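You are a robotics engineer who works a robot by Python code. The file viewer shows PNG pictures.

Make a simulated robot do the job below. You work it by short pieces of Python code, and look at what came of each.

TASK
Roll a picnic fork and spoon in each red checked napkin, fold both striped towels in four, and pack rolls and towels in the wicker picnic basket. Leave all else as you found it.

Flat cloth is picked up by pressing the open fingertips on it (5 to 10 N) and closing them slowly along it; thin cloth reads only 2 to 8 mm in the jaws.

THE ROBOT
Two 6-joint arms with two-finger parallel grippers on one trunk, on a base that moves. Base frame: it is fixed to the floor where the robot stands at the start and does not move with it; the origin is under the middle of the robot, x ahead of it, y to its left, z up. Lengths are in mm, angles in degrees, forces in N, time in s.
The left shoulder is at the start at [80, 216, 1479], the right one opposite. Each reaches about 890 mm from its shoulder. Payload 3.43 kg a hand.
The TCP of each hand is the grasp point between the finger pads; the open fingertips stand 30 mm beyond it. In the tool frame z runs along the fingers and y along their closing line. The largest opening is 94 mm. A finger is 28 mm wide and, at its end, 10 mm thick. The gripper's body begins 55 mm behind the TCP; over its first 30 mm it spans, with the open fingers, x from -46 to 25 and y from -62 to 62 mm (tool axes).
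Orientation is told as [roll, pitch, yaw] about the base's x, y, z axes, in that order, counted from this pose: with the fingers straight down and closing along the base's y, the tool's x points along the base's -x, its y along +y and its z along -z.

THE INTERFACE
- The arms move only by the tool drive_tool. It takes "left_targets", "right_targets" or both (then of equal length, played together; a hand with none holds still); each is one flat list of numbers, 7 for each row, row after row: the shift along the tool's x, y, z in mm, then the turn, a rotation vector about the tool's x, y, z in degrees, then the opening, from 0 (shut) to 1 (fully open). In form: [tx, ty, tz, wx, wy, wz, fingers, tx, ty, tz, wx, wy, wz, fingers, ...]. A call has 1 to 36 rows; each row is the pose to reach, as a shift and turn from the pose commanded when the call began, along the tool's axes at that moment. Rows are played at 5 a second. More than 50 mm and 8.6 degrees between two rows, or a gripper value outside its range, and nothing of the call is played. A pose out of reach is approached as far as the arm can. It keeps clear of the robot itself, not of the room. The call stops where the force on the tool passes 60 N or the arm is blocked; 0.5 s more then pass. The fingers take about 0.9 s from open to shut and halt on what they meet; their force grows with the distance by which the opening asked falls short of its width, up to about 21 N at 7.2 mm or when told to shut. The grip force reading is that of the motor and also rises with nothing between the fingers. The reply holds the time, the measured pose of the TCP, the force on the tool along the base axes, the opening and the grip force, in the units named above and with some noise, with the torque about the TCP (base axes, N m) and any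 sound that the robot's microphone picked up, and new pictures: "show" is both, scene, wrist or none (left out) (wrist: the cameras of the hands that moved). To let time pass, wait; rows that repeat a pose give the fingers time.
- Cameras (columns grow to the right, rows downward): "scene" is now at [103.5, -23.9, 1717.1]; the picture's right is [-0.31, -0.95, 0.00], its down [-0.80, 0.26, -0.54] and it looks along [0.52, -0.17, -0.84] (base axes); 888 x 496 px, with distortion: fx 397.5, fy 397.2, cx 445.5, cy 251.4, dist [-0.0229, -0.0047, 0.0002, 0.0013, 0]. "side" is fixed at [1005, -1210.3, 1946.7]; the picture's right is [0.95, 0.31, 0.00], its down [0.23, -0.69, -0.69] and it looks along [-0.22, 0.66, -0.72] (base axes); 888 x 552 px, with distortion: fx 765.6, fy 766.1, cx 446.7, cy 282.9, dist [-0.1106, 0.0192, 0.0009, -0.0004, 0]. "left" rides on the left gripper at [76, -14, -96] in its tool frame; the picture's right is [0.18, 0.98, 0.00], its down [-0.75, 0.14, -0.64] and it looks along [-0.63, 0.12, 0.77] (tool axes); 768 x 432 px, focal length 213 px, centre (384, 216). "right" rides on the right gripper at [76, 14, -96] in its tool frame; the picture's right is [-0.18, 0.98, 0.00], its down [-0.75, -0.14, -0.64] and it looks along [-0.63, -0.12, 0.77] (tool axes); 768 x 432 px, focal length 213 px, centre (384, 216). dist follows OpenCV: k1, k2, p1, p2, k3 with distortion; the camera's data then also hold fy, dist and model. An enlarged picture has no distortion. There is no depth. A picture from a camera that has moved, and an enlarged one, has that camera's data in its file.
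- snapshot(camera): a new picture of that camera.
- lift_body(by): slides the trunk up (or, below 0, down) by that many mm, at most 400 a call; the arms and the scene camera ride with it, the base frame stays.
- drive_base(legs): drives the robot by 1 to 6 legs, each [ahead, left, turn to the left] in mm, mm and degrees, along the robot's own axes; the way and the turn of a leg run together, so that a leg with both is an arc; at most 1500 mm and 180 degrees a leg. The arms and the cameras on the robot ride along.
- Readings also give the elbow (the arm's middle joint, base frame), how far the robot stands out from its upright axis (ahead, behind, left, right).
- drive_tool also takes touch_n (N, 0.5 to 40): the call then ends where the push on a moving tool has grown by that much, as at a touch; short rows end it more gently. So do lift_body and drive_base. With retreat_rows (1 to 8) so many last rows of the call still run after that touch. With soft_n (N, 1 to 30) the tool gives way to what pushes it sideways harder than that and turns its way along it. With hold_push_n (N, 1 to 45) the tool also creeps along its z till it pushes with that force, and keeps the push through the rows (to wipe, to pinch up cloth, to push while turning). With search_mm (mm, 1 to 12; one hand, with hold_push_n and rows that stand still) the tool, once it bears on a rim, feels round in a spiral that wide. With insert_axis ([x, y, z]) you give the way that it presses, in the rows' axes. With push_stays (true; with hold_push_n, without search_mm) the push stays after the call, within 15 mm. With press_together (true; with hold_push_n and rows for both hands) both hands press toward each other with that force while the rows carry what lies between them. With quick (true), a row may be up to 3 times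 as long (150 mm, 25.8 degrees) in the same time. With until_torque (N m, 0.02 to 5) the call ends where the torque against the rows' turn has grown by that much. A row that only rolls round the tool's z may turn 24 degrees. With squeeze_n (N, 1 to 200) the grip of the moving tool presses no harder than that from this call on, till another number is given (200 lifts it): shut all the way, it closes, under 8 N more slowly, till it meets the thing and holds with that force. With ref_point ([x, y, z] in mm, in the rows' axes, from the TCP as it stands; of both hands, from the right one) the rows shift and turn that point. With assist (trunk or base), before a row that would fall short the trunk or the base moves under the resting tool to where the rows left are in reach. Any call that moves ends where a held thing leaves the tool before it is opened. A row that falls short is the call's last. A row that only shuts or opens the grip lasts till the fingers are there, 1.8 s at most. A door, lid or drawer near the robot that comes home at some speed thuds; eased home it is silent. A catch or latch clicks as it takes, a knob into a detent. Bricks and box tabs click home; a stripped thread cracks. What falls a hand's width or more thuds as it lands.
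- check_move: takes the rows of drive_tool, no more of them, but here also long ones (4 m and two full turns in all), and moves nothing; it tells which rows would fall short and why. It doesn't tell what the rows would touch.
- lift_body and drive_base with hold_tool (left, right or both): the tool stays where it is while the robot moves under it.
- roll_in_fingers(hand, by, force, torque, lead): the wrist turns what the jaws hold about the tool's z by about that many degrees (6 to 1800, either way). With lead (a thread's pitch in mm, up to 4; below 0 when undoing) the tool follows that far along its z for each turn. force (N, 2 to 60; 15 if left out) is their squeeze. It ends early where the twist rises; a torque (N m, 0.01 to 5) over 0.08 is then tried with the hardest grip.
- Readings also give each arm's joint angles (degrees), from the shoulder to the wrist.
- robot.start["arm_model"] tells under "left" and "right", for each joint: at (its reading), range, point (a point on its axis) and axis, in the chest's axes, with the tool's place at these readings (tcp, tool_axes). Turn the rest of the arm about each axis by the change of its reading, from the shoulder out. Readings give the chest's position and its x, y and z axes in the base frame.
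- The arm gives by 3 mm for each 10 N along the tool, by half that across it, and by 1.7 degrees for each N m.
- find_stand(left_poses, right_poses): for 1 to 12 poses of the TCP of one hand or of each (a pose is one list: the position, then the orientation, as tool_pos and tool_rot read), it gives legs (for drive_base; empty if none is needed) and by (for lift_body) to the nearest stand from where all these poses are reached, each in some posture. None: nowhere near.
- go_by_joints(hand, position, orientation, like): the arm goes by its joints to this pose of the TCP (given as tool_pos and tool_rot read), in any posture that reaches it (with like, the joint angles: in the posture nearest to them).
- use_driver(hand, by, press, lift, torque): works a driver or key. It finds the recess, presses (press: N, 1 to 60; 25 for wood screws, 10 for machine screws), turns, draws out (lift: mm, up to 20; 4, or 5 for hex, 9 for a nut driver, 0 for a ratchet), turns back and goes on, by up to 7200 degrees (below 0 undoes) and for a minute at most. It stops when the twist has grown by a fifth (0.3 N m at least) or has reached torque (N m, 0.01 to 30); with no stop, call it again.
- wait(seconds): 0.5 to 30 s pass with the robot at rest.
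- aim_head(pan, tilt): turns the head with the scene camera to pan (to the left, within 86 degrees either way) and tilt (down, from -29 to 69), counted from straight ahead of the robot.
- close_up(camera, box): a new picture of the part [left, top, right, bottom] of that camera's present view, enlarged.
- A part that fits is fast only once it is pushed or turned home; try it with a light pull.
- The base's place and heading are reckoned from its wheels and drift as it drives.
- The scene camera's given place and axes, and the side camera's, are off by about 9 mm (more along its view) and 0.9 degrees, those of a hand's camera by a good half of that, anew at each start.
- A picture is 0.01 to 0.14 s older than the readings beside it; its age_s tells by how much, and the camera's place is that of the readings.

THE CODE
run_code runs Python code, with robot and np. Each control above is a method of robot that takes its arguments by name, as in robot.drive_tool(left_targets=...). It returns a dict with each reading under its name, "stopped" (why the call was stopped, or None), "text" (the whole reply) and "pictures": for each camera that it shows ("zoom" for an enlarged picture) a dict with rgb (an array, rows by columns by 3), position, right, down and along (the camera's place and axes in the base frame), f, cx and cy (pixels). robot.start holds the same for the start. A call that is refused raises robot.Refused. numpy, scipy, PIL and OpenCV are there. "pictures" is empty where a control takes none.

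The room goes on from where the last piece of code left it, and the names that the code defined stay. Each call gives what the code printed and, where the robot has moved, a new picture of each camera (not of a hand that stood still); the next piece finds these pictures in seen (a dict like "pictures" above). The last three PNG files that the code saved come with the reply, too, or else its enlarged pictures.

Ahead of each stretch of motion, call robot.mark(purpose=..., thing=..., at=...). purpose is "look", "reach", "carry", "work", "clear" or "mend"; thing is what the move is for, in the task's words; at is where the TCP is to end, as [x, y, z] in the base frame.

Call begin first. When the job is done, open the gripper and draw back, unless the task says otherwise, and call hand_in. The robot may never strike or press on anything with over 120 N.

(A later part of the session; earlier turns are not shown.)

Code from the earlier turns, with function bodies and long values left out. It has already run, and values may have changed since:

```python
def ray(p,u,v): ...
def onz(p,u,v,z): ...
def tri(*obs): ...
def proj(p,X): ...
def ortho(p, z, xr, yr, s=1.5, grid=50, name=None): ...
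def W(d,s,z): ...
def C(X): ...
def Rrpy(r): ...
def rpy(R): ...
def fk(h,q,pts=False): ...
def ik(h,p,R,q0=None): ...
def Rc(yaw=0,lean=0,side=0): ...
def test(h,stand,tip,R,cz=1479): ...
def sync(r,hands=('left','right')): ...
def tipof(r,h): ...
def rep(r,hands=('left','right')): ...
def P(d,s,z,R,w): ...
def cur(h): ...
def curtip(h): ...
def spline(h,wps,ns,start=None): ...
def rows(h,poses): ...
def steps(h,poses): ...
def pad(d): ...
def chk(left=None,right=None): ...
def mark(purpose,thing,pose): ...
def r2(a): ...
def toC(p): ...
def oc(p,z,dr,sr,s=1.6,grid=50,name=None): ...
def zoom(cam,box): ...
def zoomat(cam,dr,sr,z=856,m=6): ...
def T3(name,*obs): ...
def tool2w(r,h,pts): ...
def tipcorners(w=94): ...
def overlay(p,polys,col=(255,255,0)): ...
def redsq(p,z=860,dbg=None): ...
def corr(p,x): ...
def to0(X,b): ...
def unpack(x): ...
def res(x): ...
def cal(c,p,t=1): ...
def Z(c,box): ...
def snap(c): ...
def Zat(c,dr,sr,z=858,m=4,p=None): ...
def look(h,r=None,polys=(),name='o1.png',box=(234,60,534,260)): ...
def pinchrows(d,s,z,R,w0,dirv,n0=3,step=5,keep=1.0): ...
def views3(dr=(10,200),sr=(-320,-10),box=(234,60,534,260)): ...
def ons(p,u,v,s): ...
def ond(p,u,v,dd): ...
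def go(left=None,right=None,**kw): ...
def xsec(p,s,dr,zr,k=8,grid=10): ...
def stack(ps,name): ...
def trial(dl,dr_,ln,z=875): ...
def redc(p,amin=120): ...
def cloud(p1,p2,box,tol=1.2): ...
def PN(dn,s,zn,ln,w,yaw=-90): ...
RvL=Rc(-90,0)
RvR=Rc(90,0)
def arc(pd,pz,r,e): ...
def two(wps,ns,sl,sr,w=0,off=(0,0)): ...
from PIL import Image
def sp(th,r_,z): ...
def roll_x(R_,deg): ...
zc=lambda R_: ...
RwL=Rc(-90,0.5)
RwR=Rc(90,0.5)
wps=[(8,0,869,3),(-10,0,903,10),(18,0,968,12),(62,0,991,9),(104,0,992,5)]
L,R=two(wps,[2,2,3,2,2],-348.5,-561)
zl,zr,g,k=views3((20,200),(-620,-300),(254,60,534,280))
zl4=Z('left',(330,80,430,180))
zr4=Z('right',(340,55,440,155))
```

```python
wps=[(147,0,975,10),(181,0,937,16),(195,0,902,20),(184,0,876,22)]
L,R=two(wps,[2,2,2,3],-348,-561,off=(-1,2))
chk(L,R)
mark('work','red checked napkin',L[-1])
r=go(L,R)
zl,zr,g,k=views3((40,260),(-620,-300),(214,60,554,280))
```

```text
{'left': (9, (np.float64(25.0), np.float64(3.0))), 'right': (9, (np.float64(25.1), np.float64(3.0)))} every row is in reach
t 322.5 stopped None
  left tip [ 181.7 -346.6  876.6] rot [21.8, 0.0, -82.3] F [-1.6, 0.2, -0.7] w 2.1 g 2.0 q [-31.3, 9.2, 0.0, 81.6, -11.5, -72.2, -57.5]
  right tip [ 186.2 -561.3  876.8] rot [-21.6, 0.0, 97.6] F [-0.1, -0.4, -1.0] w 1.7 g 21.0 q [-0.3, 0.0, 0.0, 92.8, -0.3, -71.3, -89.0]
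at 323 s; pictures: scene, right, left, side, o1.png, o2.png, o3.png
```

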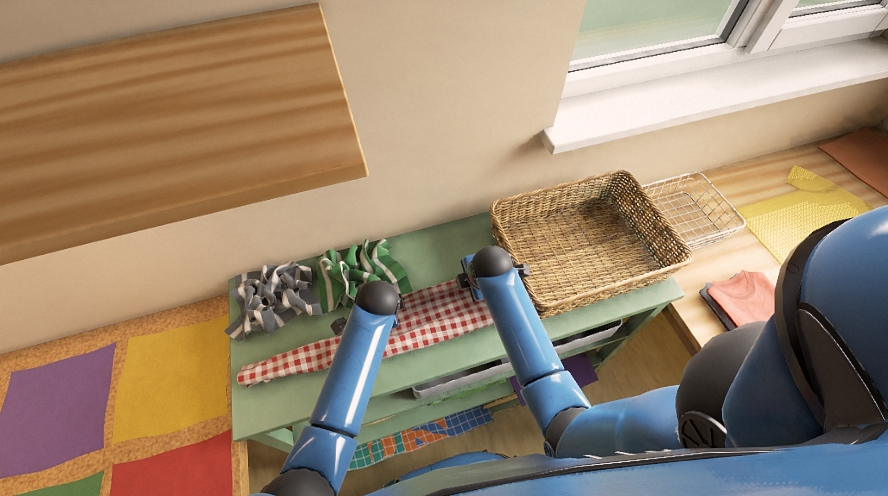

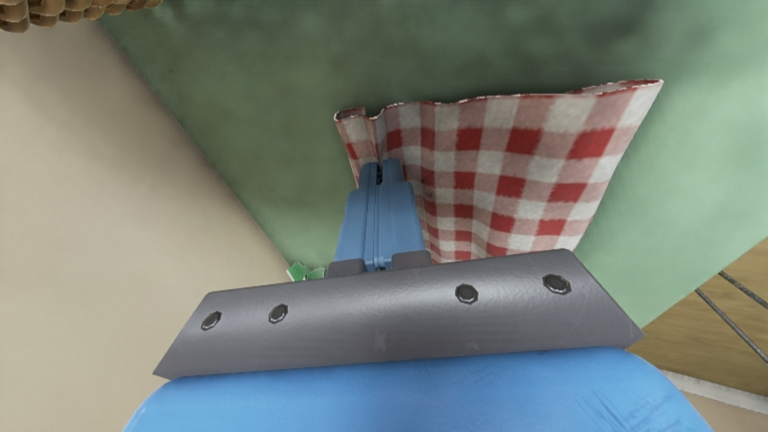

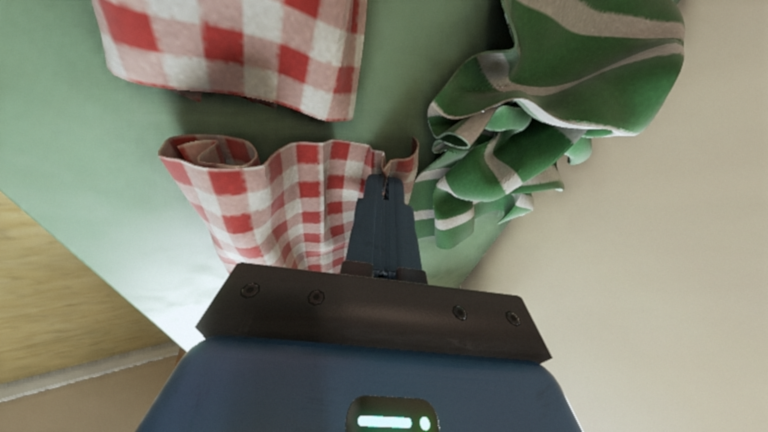

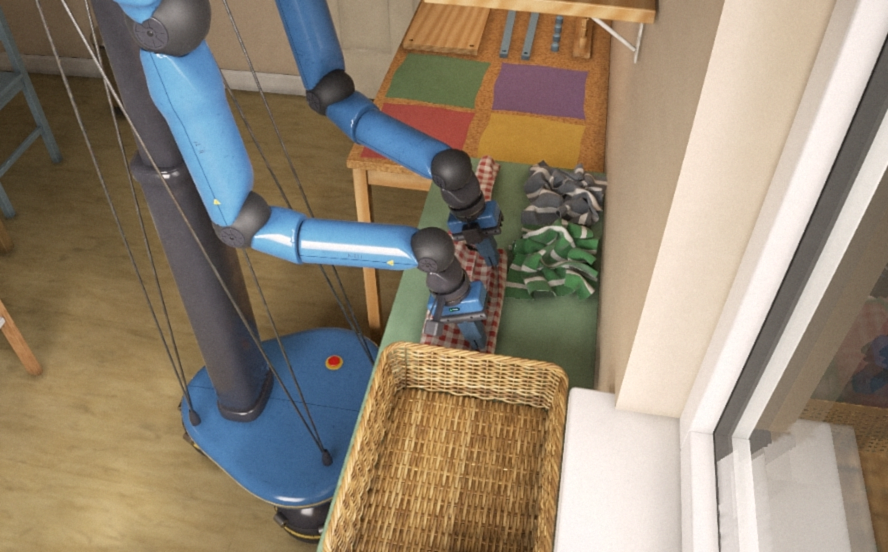

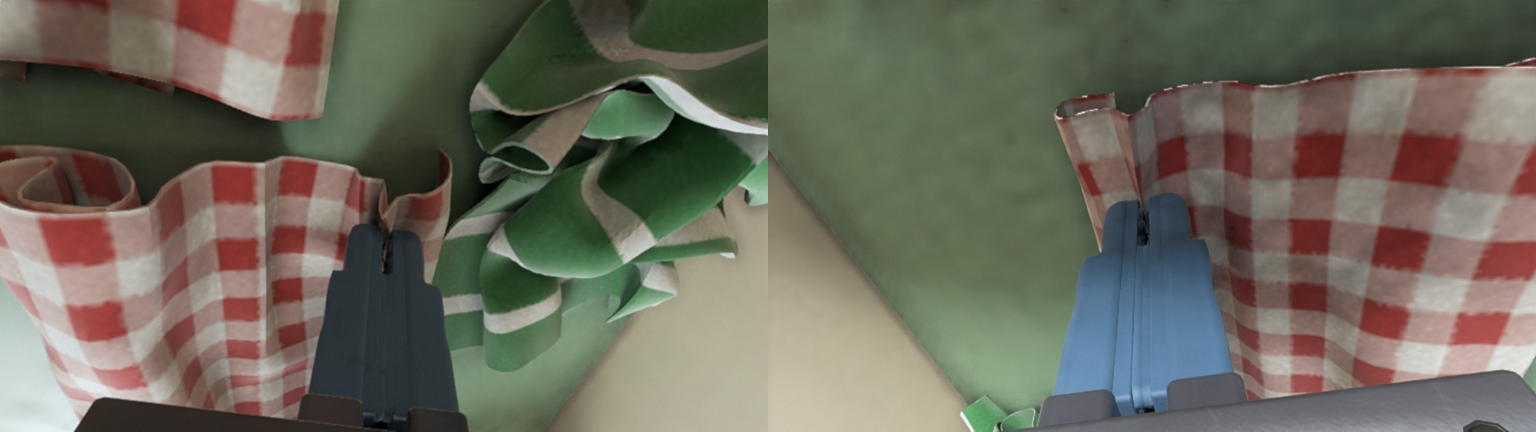

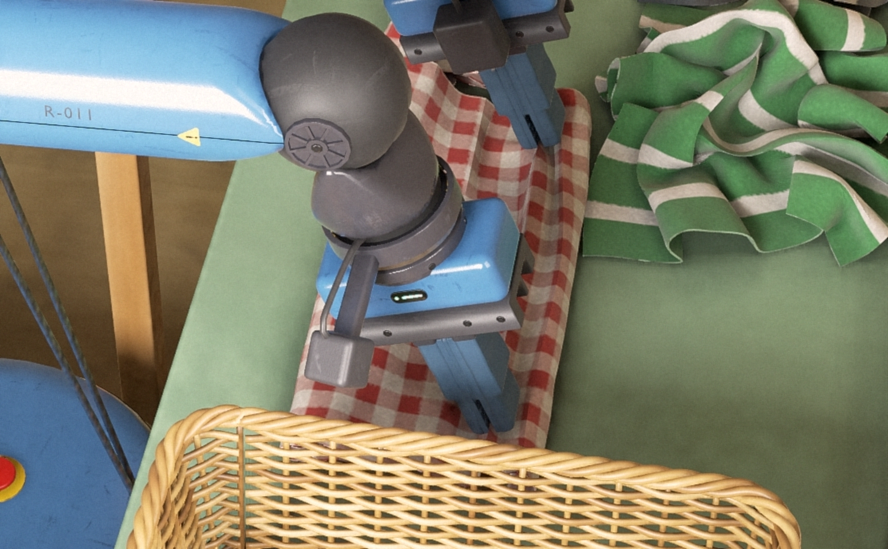

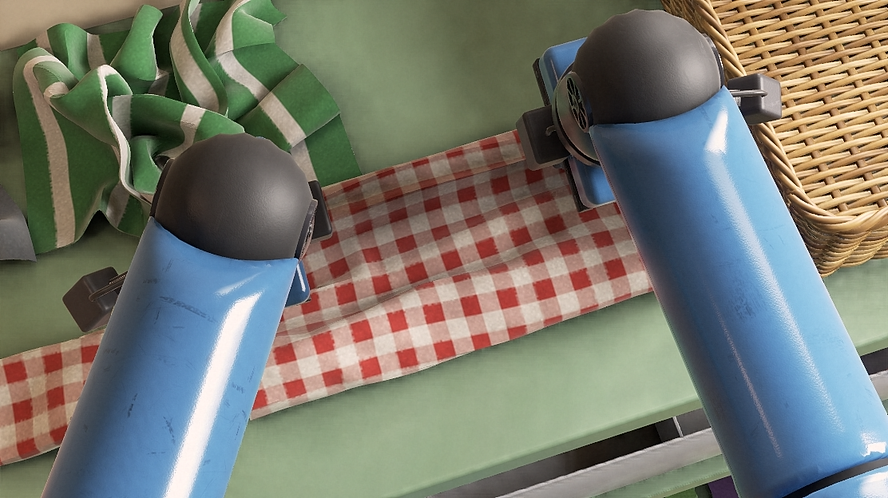

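```python
RaL=Rc(-90,22);RaR=Rc(90,22)
L=[P(183,-348,877,RaL,14),P(183,-348,879,RaL,17),P(182,-348,882,RaL,19)]
R=[P(186,-561,877,RaR,14),P(186,-561,879,RaR,17),P(185,-561,882,RaR,19)]
L+=spline('left',[P(168,-346,908,Rc(-90,15),30),P(112,-336,915,Rc(-90,4),52),P(94,-333,903,RvL,58)],[2,2,2],start=L[-1])
R+=spline('right',[P(172,-563,908,Rc(90,15),32),P(122,-573,915,Rc(90,4),60),P(105,-576,903,RvR,68)],[2,2,2],start=R[-1])
chk(L,R)
mark('reach','rolled napkin',L[-1])
r=go(L,R)
zl,zr,g,k=views3((40,260),(-620,-300),(234,60,534,280))
Image.fromarray(np.hstack([oc(zl,868,(40,220),(-410,-290),3.6,10),oc(zr,866,(40,220),(-620,-500),3.6,10)])).save('o2.png')
```

```text
{'left': (9, (np.float64(26.4), np.float64(5.5))), 'right': (9, (np.float64(23.4), np.float64(5.5)))} every row is in reach
t 325.2 stopped None
  left tip [  93.2 -332.3  903.5] rot [-0.3, -0.1, -82.3] F [0.8, -1.0, -0.5] w 58.2 g 0.2 q [-29.6, 7.7, 0.0, 91.4, 0.2, -99.3, -61.0]
  right tip [ 105.3 -576.5  903.7] rot [0.1, -0.1, 97.5] F [0.5, -0.1, -0.5] w 68.2 g 0.0 q [2.2, 0.9, 0.0, 99.7, 0.1, -100.6, -91.4]
at 325 s; pictures: scene, right, left, side, o1.png, o3.png, o2.png
```

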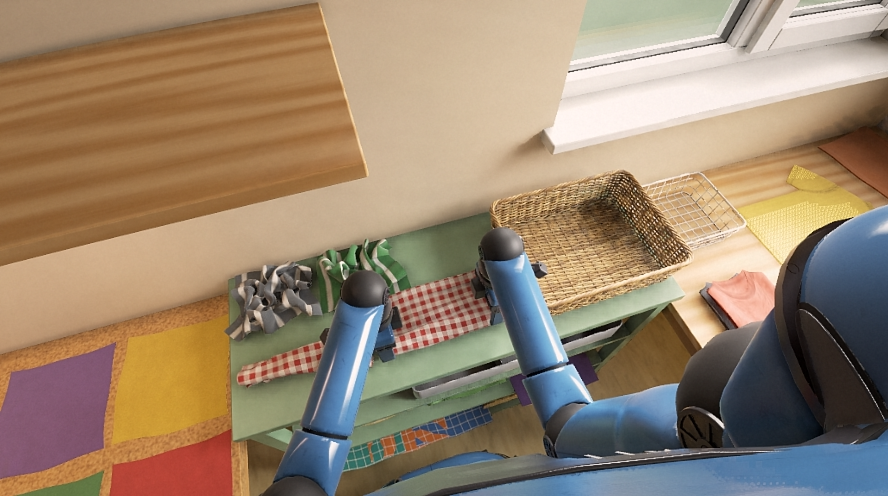

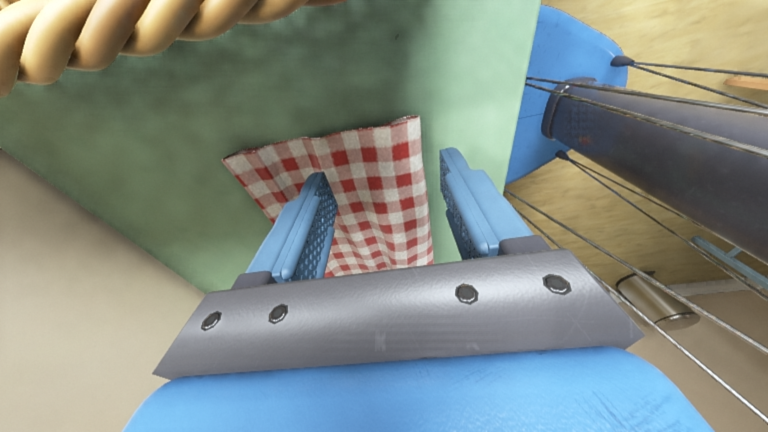

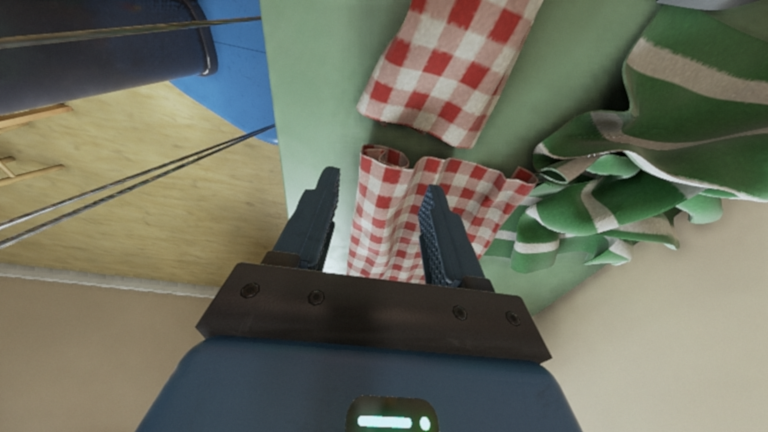

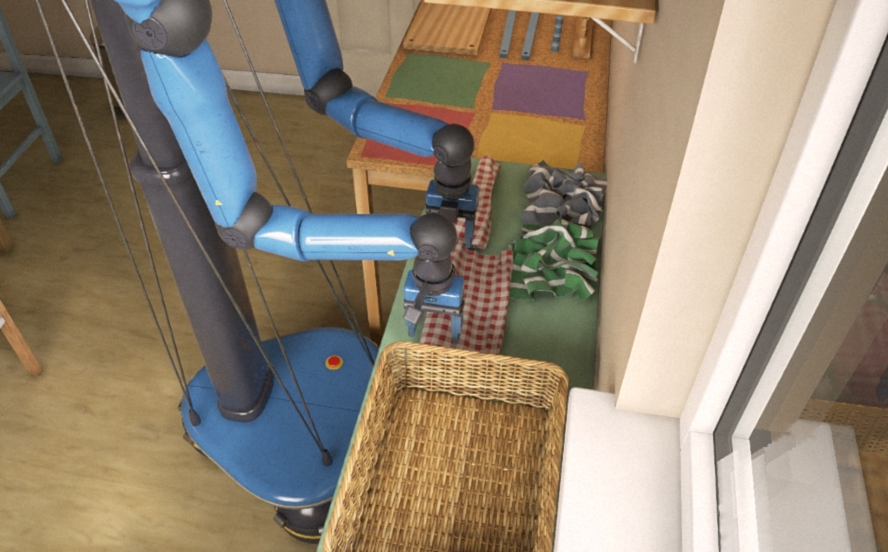

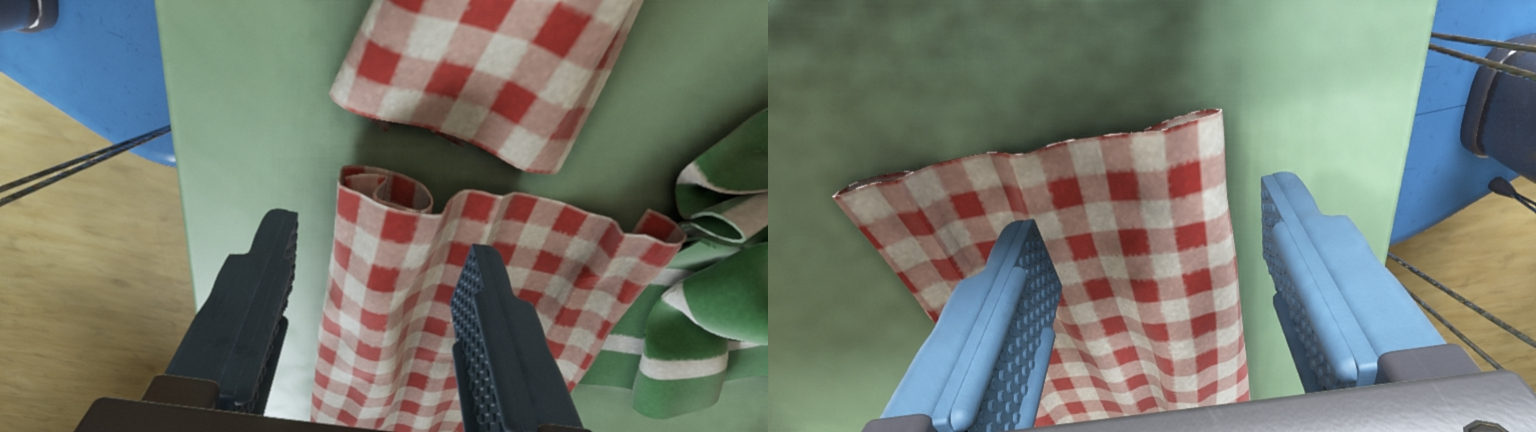

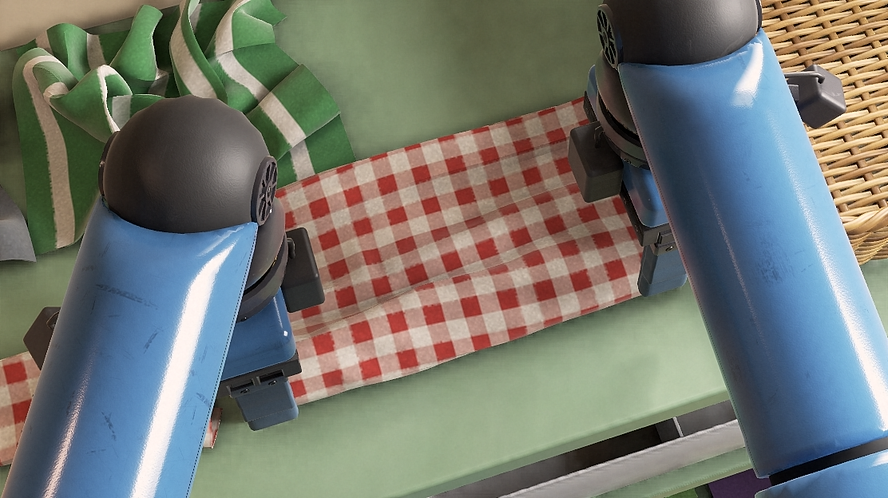

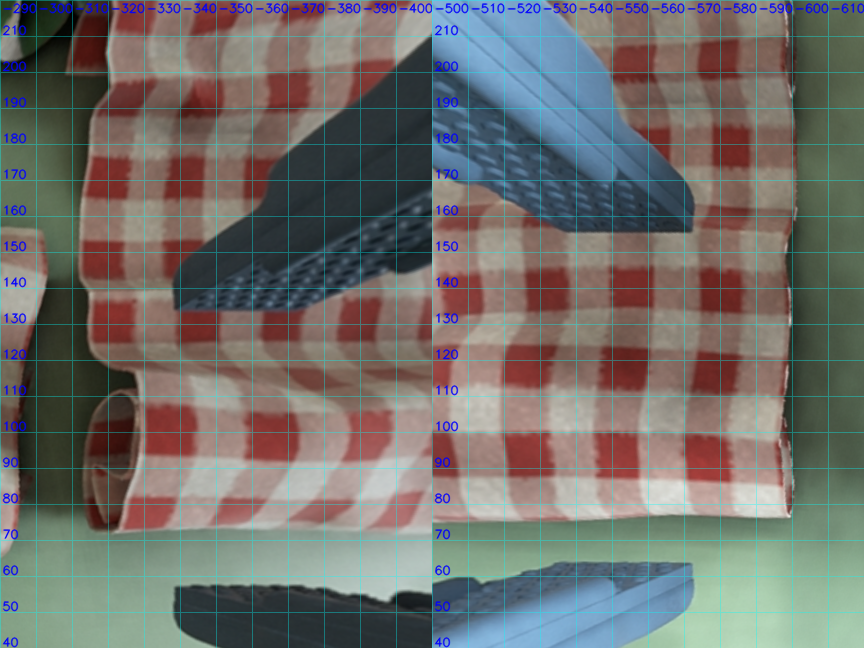

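```python
RmL=Rc(-90,1);RmR=Rc(90,1,2)
r=go([P(93.5,-334,888,RmL,53),P(93.5,-334,873,RmL,50),P(93.5,-334,864,RmL,49)],[P(105,-577,888,RmR,67),P(105,-578,873,RmR,66),P(105,-578,864.5,RmR,66)])
wl=[49,49,49,45,41,37,32,27,22,17,12,0,0]; wr=[66,66,66,60,54,48,41,34,27,20,13,0,0]
L=[P(93.5,-334,862,RmL,w) for w in wl]; R=[P(105,-578,862.5,RmR,w) for w in wr]
r=go(L,R,hold_push_n=5)
zl,zr,g,k=views3((40,260),(-620,-300),(254,70,534,270))
```

```text
t 326.1 stopped None
  left tip [  92.5 -333.1  864.6] rot [0.8, 0.2, -82.3] F [-1.0, -1.7, -1.2] w 50.3 g 0.1 q [-30.1, 7.3, 0.0, 84.9, -0.5, -91.6, -60.5]
  right tip [ 105.1 -578.7  864.5] rot [-0.7, 1.9, 97.5] F [-0.3, 0.2, -1.0] w 65.3 g 0.1 q [1.2, 0.4, 0.0, 93.2, -1.9, -92.8, -90.6]
t 335.3 stopped None
  left tip [  93.1 -333.6  860.8] rot [1.2, 0.0, -82.3] F [0.6, -1.8, 4.2] w 7.3 g 11.7 q [-30.1, 7.4, 0.0, 84.1, -0.5, -90.5, -60.5]
  right tip [ 105.1 -578.5  861.4] rot [-0.9, 1.9, 97.5] F [-1.0, 2.3, 6.9] w 6.5 g 8.8 q [1.2, 0.5, 0.0, 92.4, -1.9, -92.1, -90.5]
at 335 s; pictures: scene, right, left, side, o1.png, o2.png, o3.png
```

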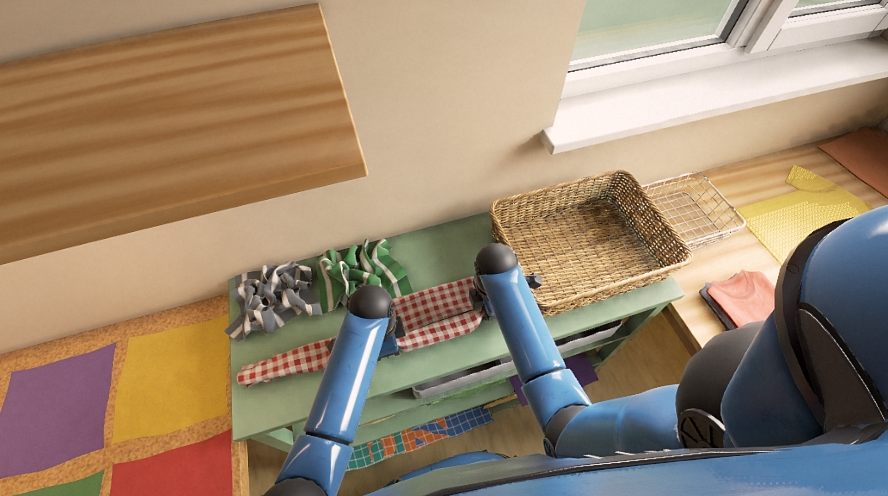

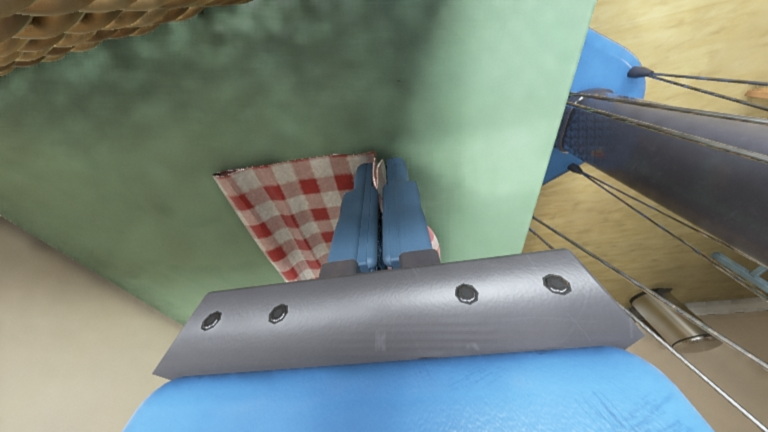

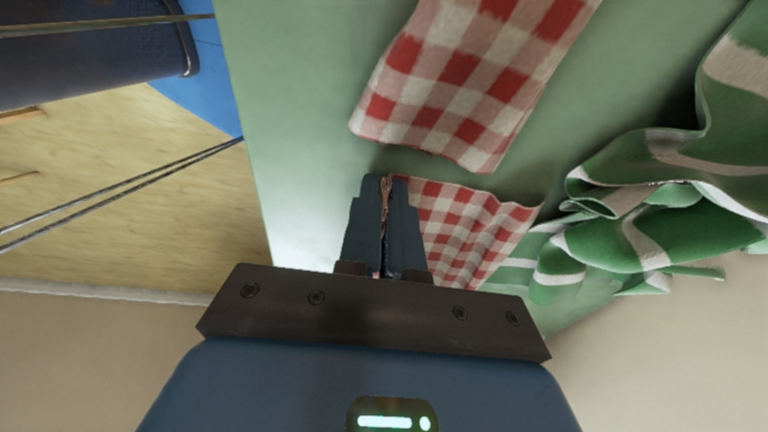

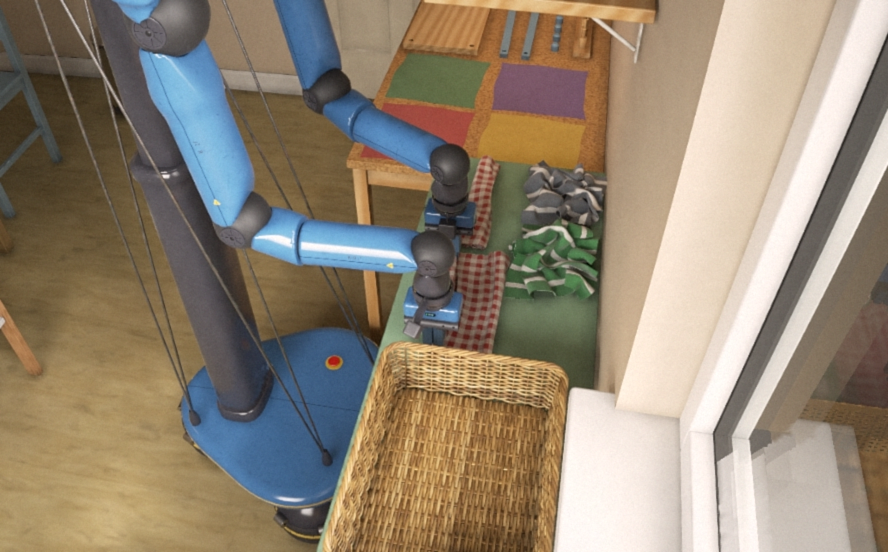

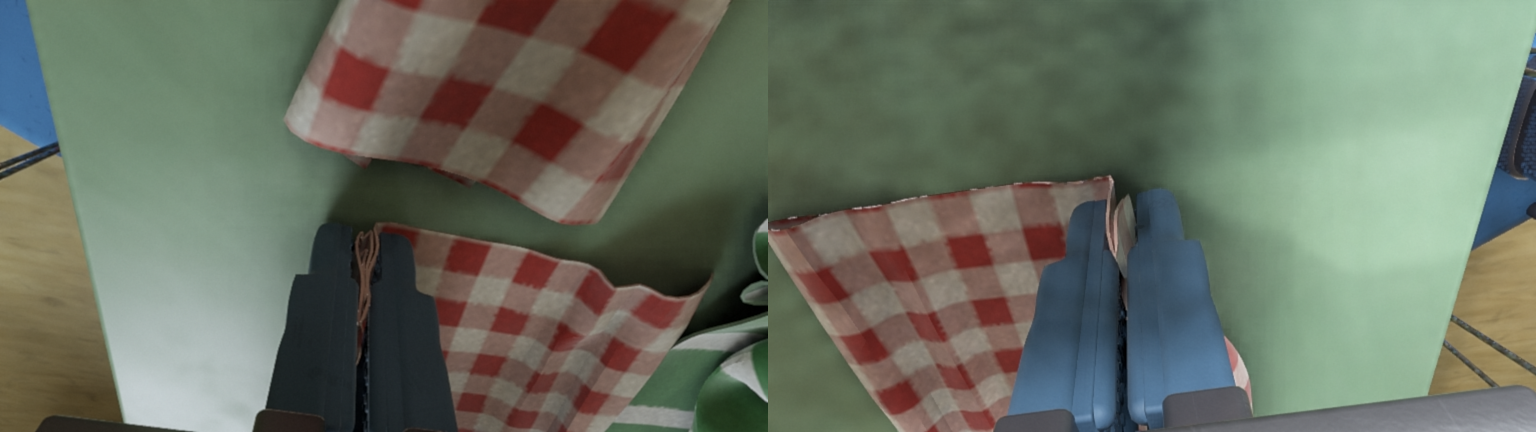

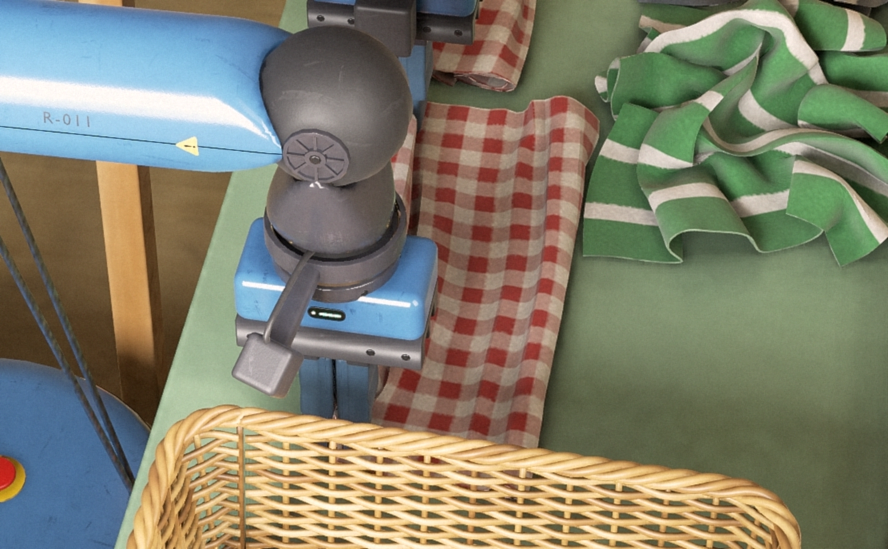

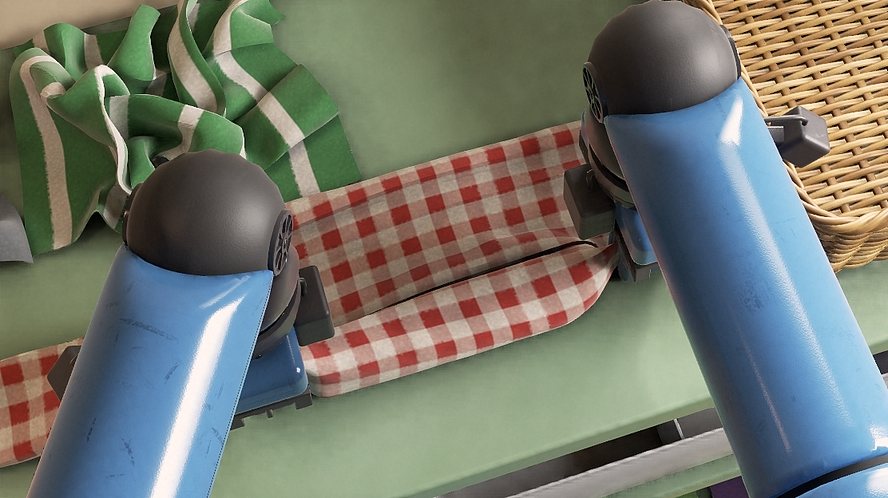

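```python
k3=Z('scene',(400,295,490,345)); Image.fromarray(k3['rgb']).save('a.png')
k4=Z('scene',(445,298,490,326)); Image.fromarray(k4['rgb']).save('b.png')
g3=Z('side',(425,310,475,355)); Image.fromarray(g3['rgb']).save('c.png')
```

```text
at 335 s; pictures: a.png, b.png, c.png
```

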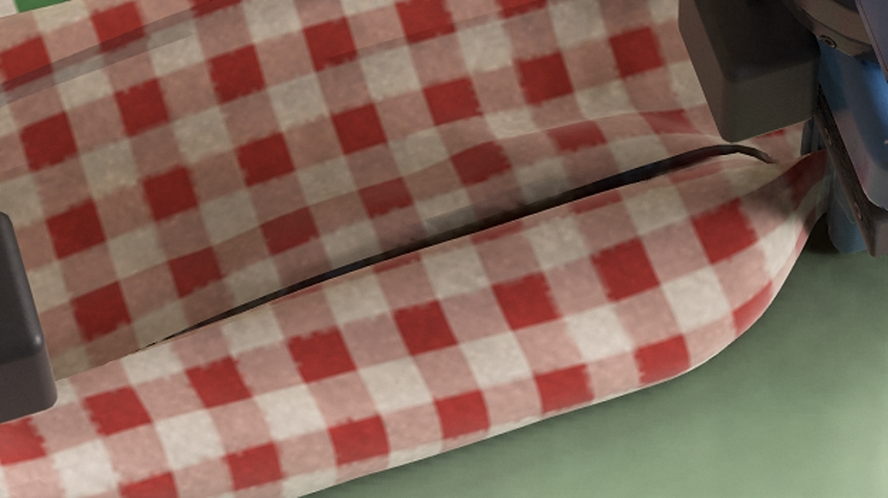

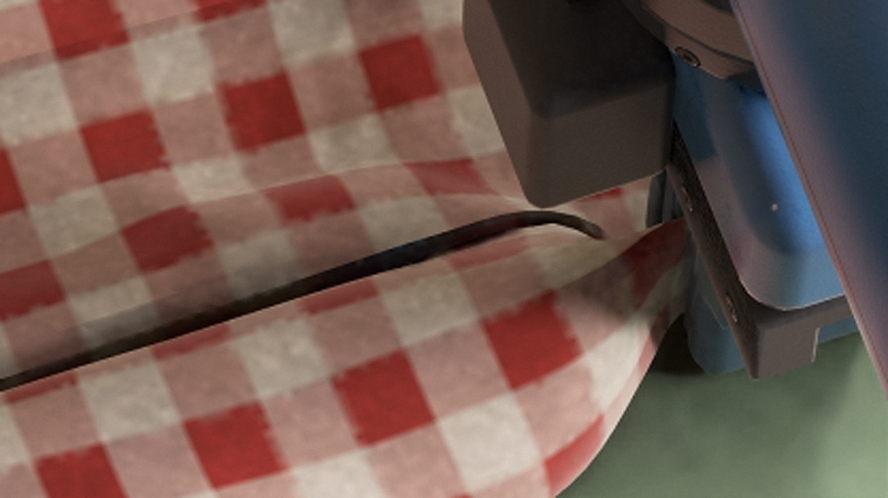

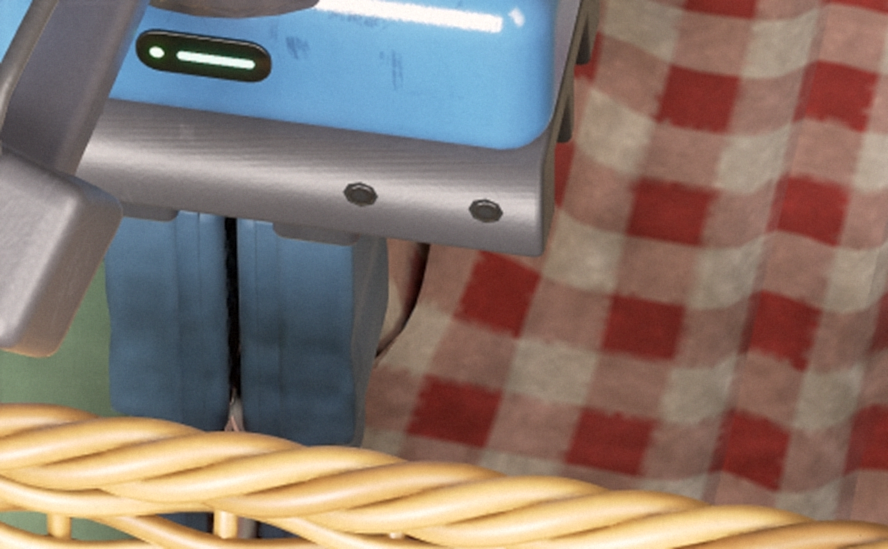

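```python
def bright(p,gam=0.45): return (255*(p['rgb']/255.)**gam).astype(np.uint8)
def avgZ(c,box,n=6):
    ps=[Z(c,box) for i in range(n)];q=dict(ps[0]);q['rgb']=np.mean([p['rgb'] for p in ps],0).astype(np.uint8);return q
k4=avgZ('scene',(452,302,484,320)); Image.fromarray(bright(k4)).save('a.png')
g4=avgZ('side',(438,324,458,344)); Image.fromarray(bright(g4)).save('b.png')
k5=avgZ('scene',(410,312,455,337)); Image.fromarray(bright(k5)).save('c.png')
for z in (865,875,885): print(C(onz(k3,772,160,z)),C(onz(k3,735,149,z)),C(onz(k3,450,232,z)),C(onz(k3,150,345,z)))
```

```text
[ 116.2 -557.7  865. ] [ 121.6 -550.4  865. ] [ 122.2 -479.5  865. ] [ 116.8 -405.   865. ]
[ 112.1 -555.5  875. ] [ 117.4 -548.2  875. ] [ 118.  -478.2  875. ] [ 112.7 -404.6  875. ]
[ 108.  -553.3  885. ] [ 113.2 -546.1  885. ] [ 113.9 -476.9  885. ] [ 108.6 -404.2  885. ]
at 335 s; pictures: a.png, b.png, c.png
```

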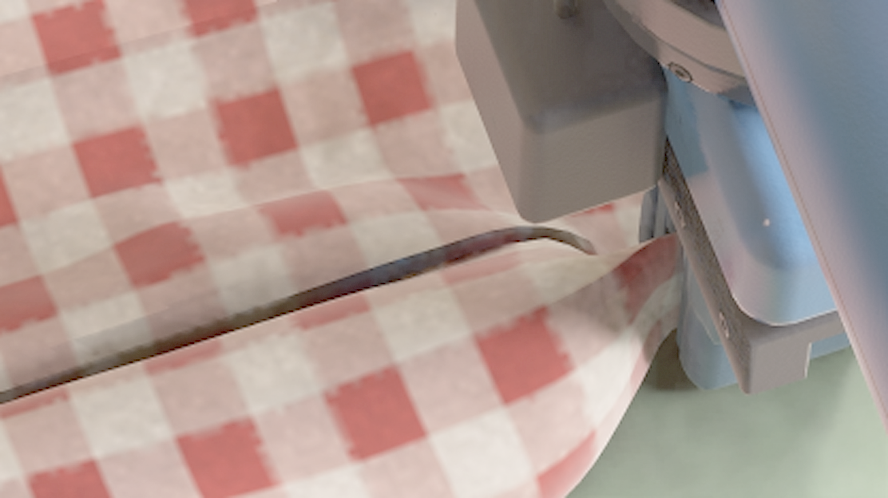

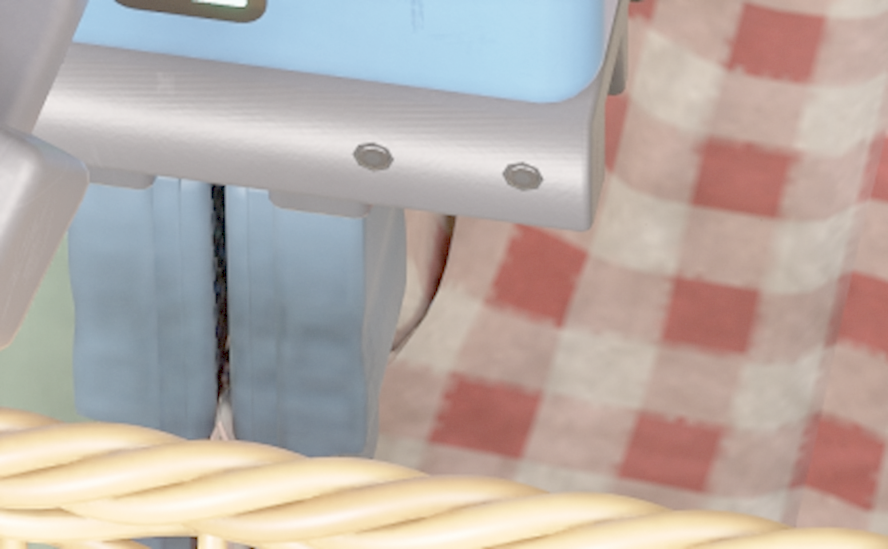

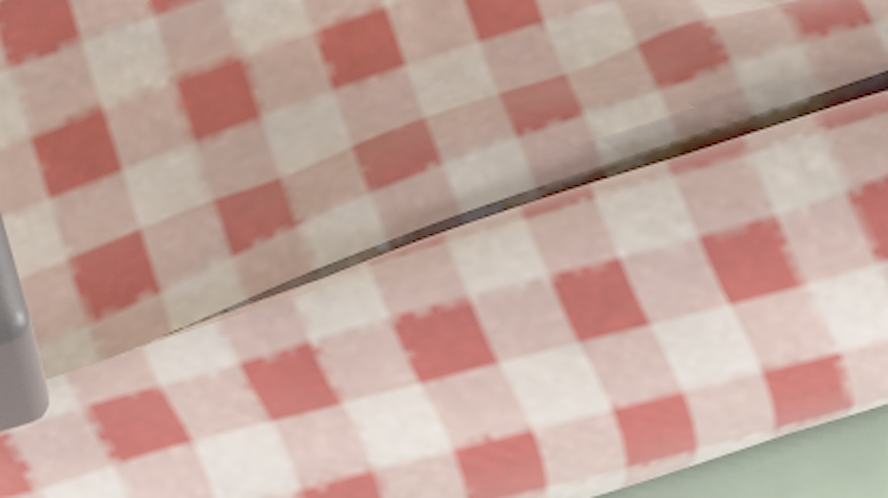

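```python
L=spline('left',[P(93,-333,866,RmL,0),P(96,-332.5,888,RmL,0)],[2,3])
R=spline('right',[P(105,-578.5,866,RmR,0),P(104,-579,888,RmR,0)],[2,3])
mark('work','rolled napkin',L[-1])
r=go(L,R)
zl,zr,g,k=views3((40,260),(-620,-300),(254,70,534,270))
```

```text
t 336.8 stopped None
  left tip [  95.7 -333.1  887. ] rot [0.7, 0.1, -82.3] F [0.9, -1.4, -1.8] w 7.3 g 12.0 q [-29.9, 7.7, 0.0, 88.5, -0.5, -95.6, -60.7]
  right tip [ 103.2 -577.7  889.9] rot [-0.7, 1.9, 98.0] F [0.7, 0.1, -2.4] w 6.5 g 9.3 q [1.1, 0.0, 0.0, 98.1, -1.9, -97.4, -91.1]
at 337 s; pictures: scene, right, left, side, o1.png, o2.png, o3.png
```

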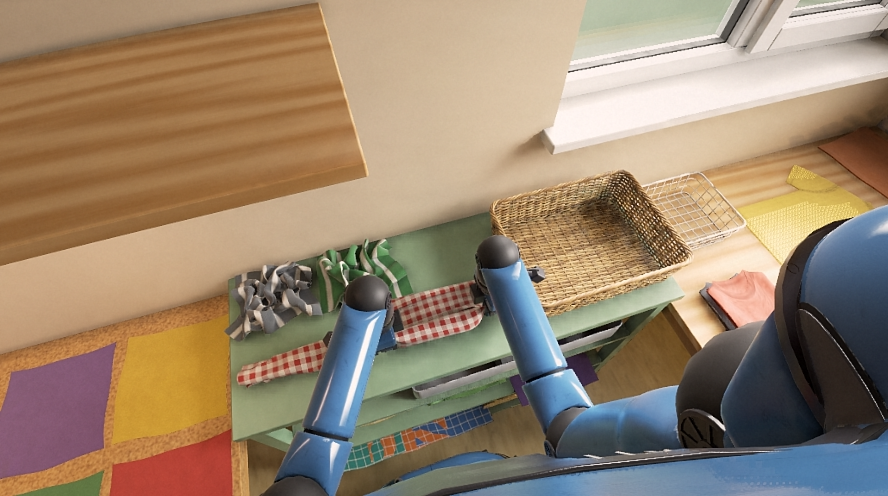

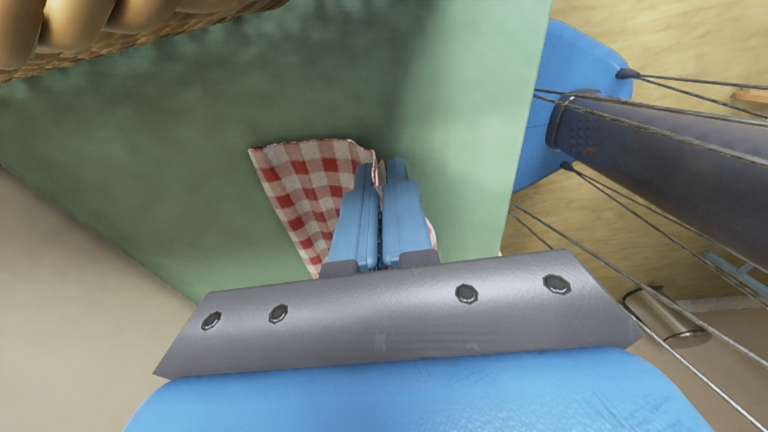

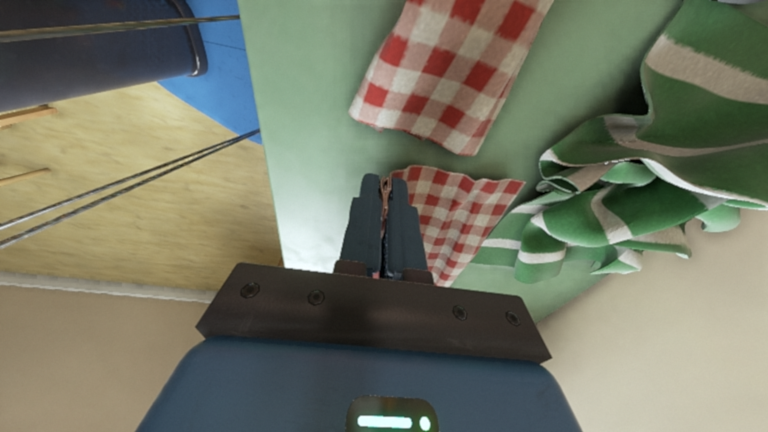

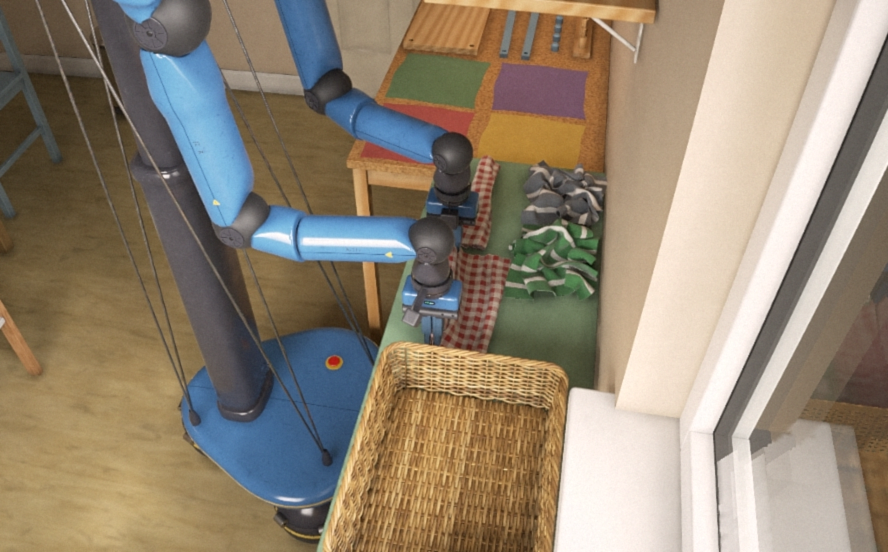

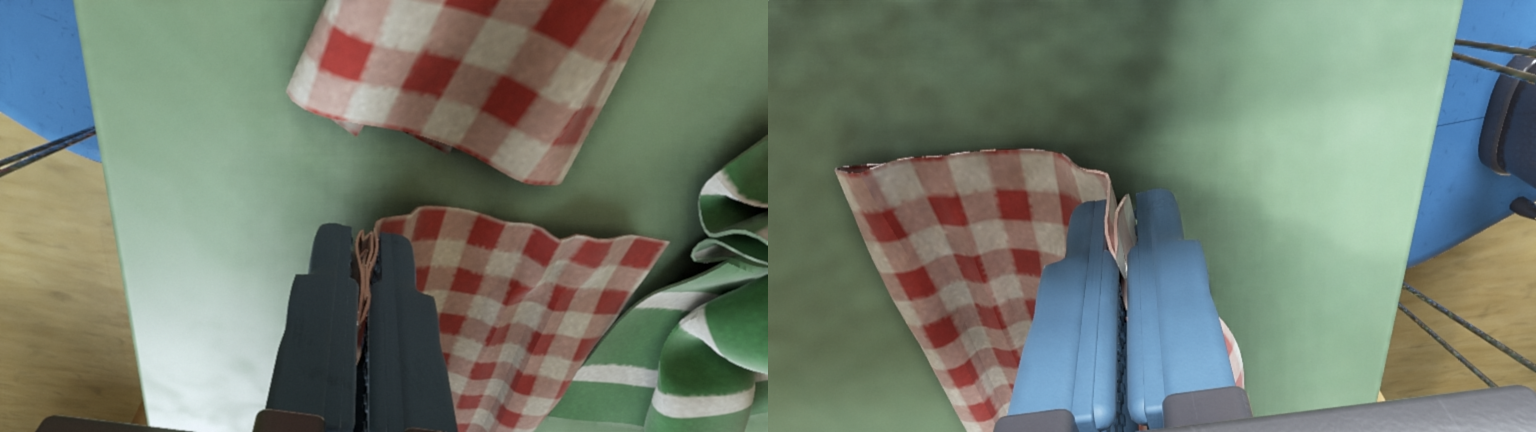

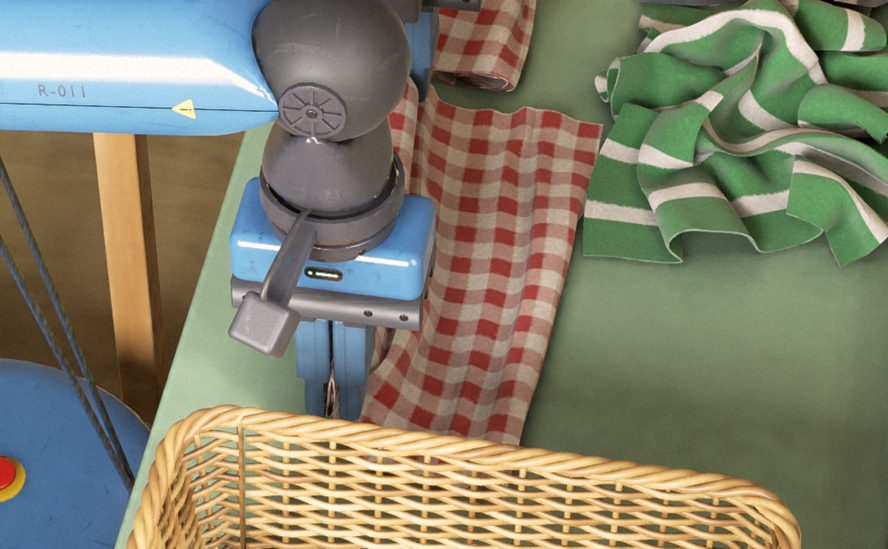

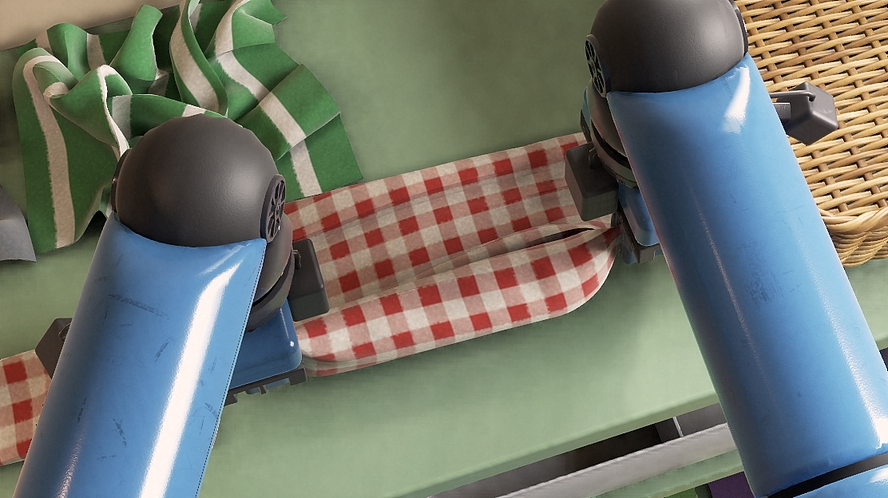

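```python
L=spline('left',[P(84,-332.5,945,Rc(-90,7),0),P(48,-332.5,1000,Rc(-90,14),0)],[3,4])
R=spline('right',[P(90,-579,945,Rc(90,7,2),0),P(52,-579,1000,Rc(90,14,2),0)],[3,4])
chk(L,R)
mark('work','rolled napkin',L[-1])
r=go(L,R)
zl,zr,g,k=views3((-20,200),(-620,-300),(254,50,534,270))
```

```text
{'left': (7, (np.float64(21.0), np.float64(2.0))), 'right': (7, (np.float64(21.1), np.float64(2.0)))} every row is in reach
t 339.1 stopped None
  left tip [  49.  -332.7  999.5] rot [13.2, -0.1, -81.9] F [0.0, -1.6, -2.2] w 7.3 g 12.0 q [-38.3, -2.1, 0.0, 119.5, -8.4, -106.7, -55.1]
  right tip [  52.2 -577.7 1001.4] rot [-13.8, 2.0, 97.5] F [0.0, 0.5, -1.2] w 6.5 g 9.1 q [1.2, -13.3, 0.0, 130.4, -1.9, -103.3, -91.3]
at 341 s; pictures: scene, right, left, side, o1.png, o2.png, o3.png
```

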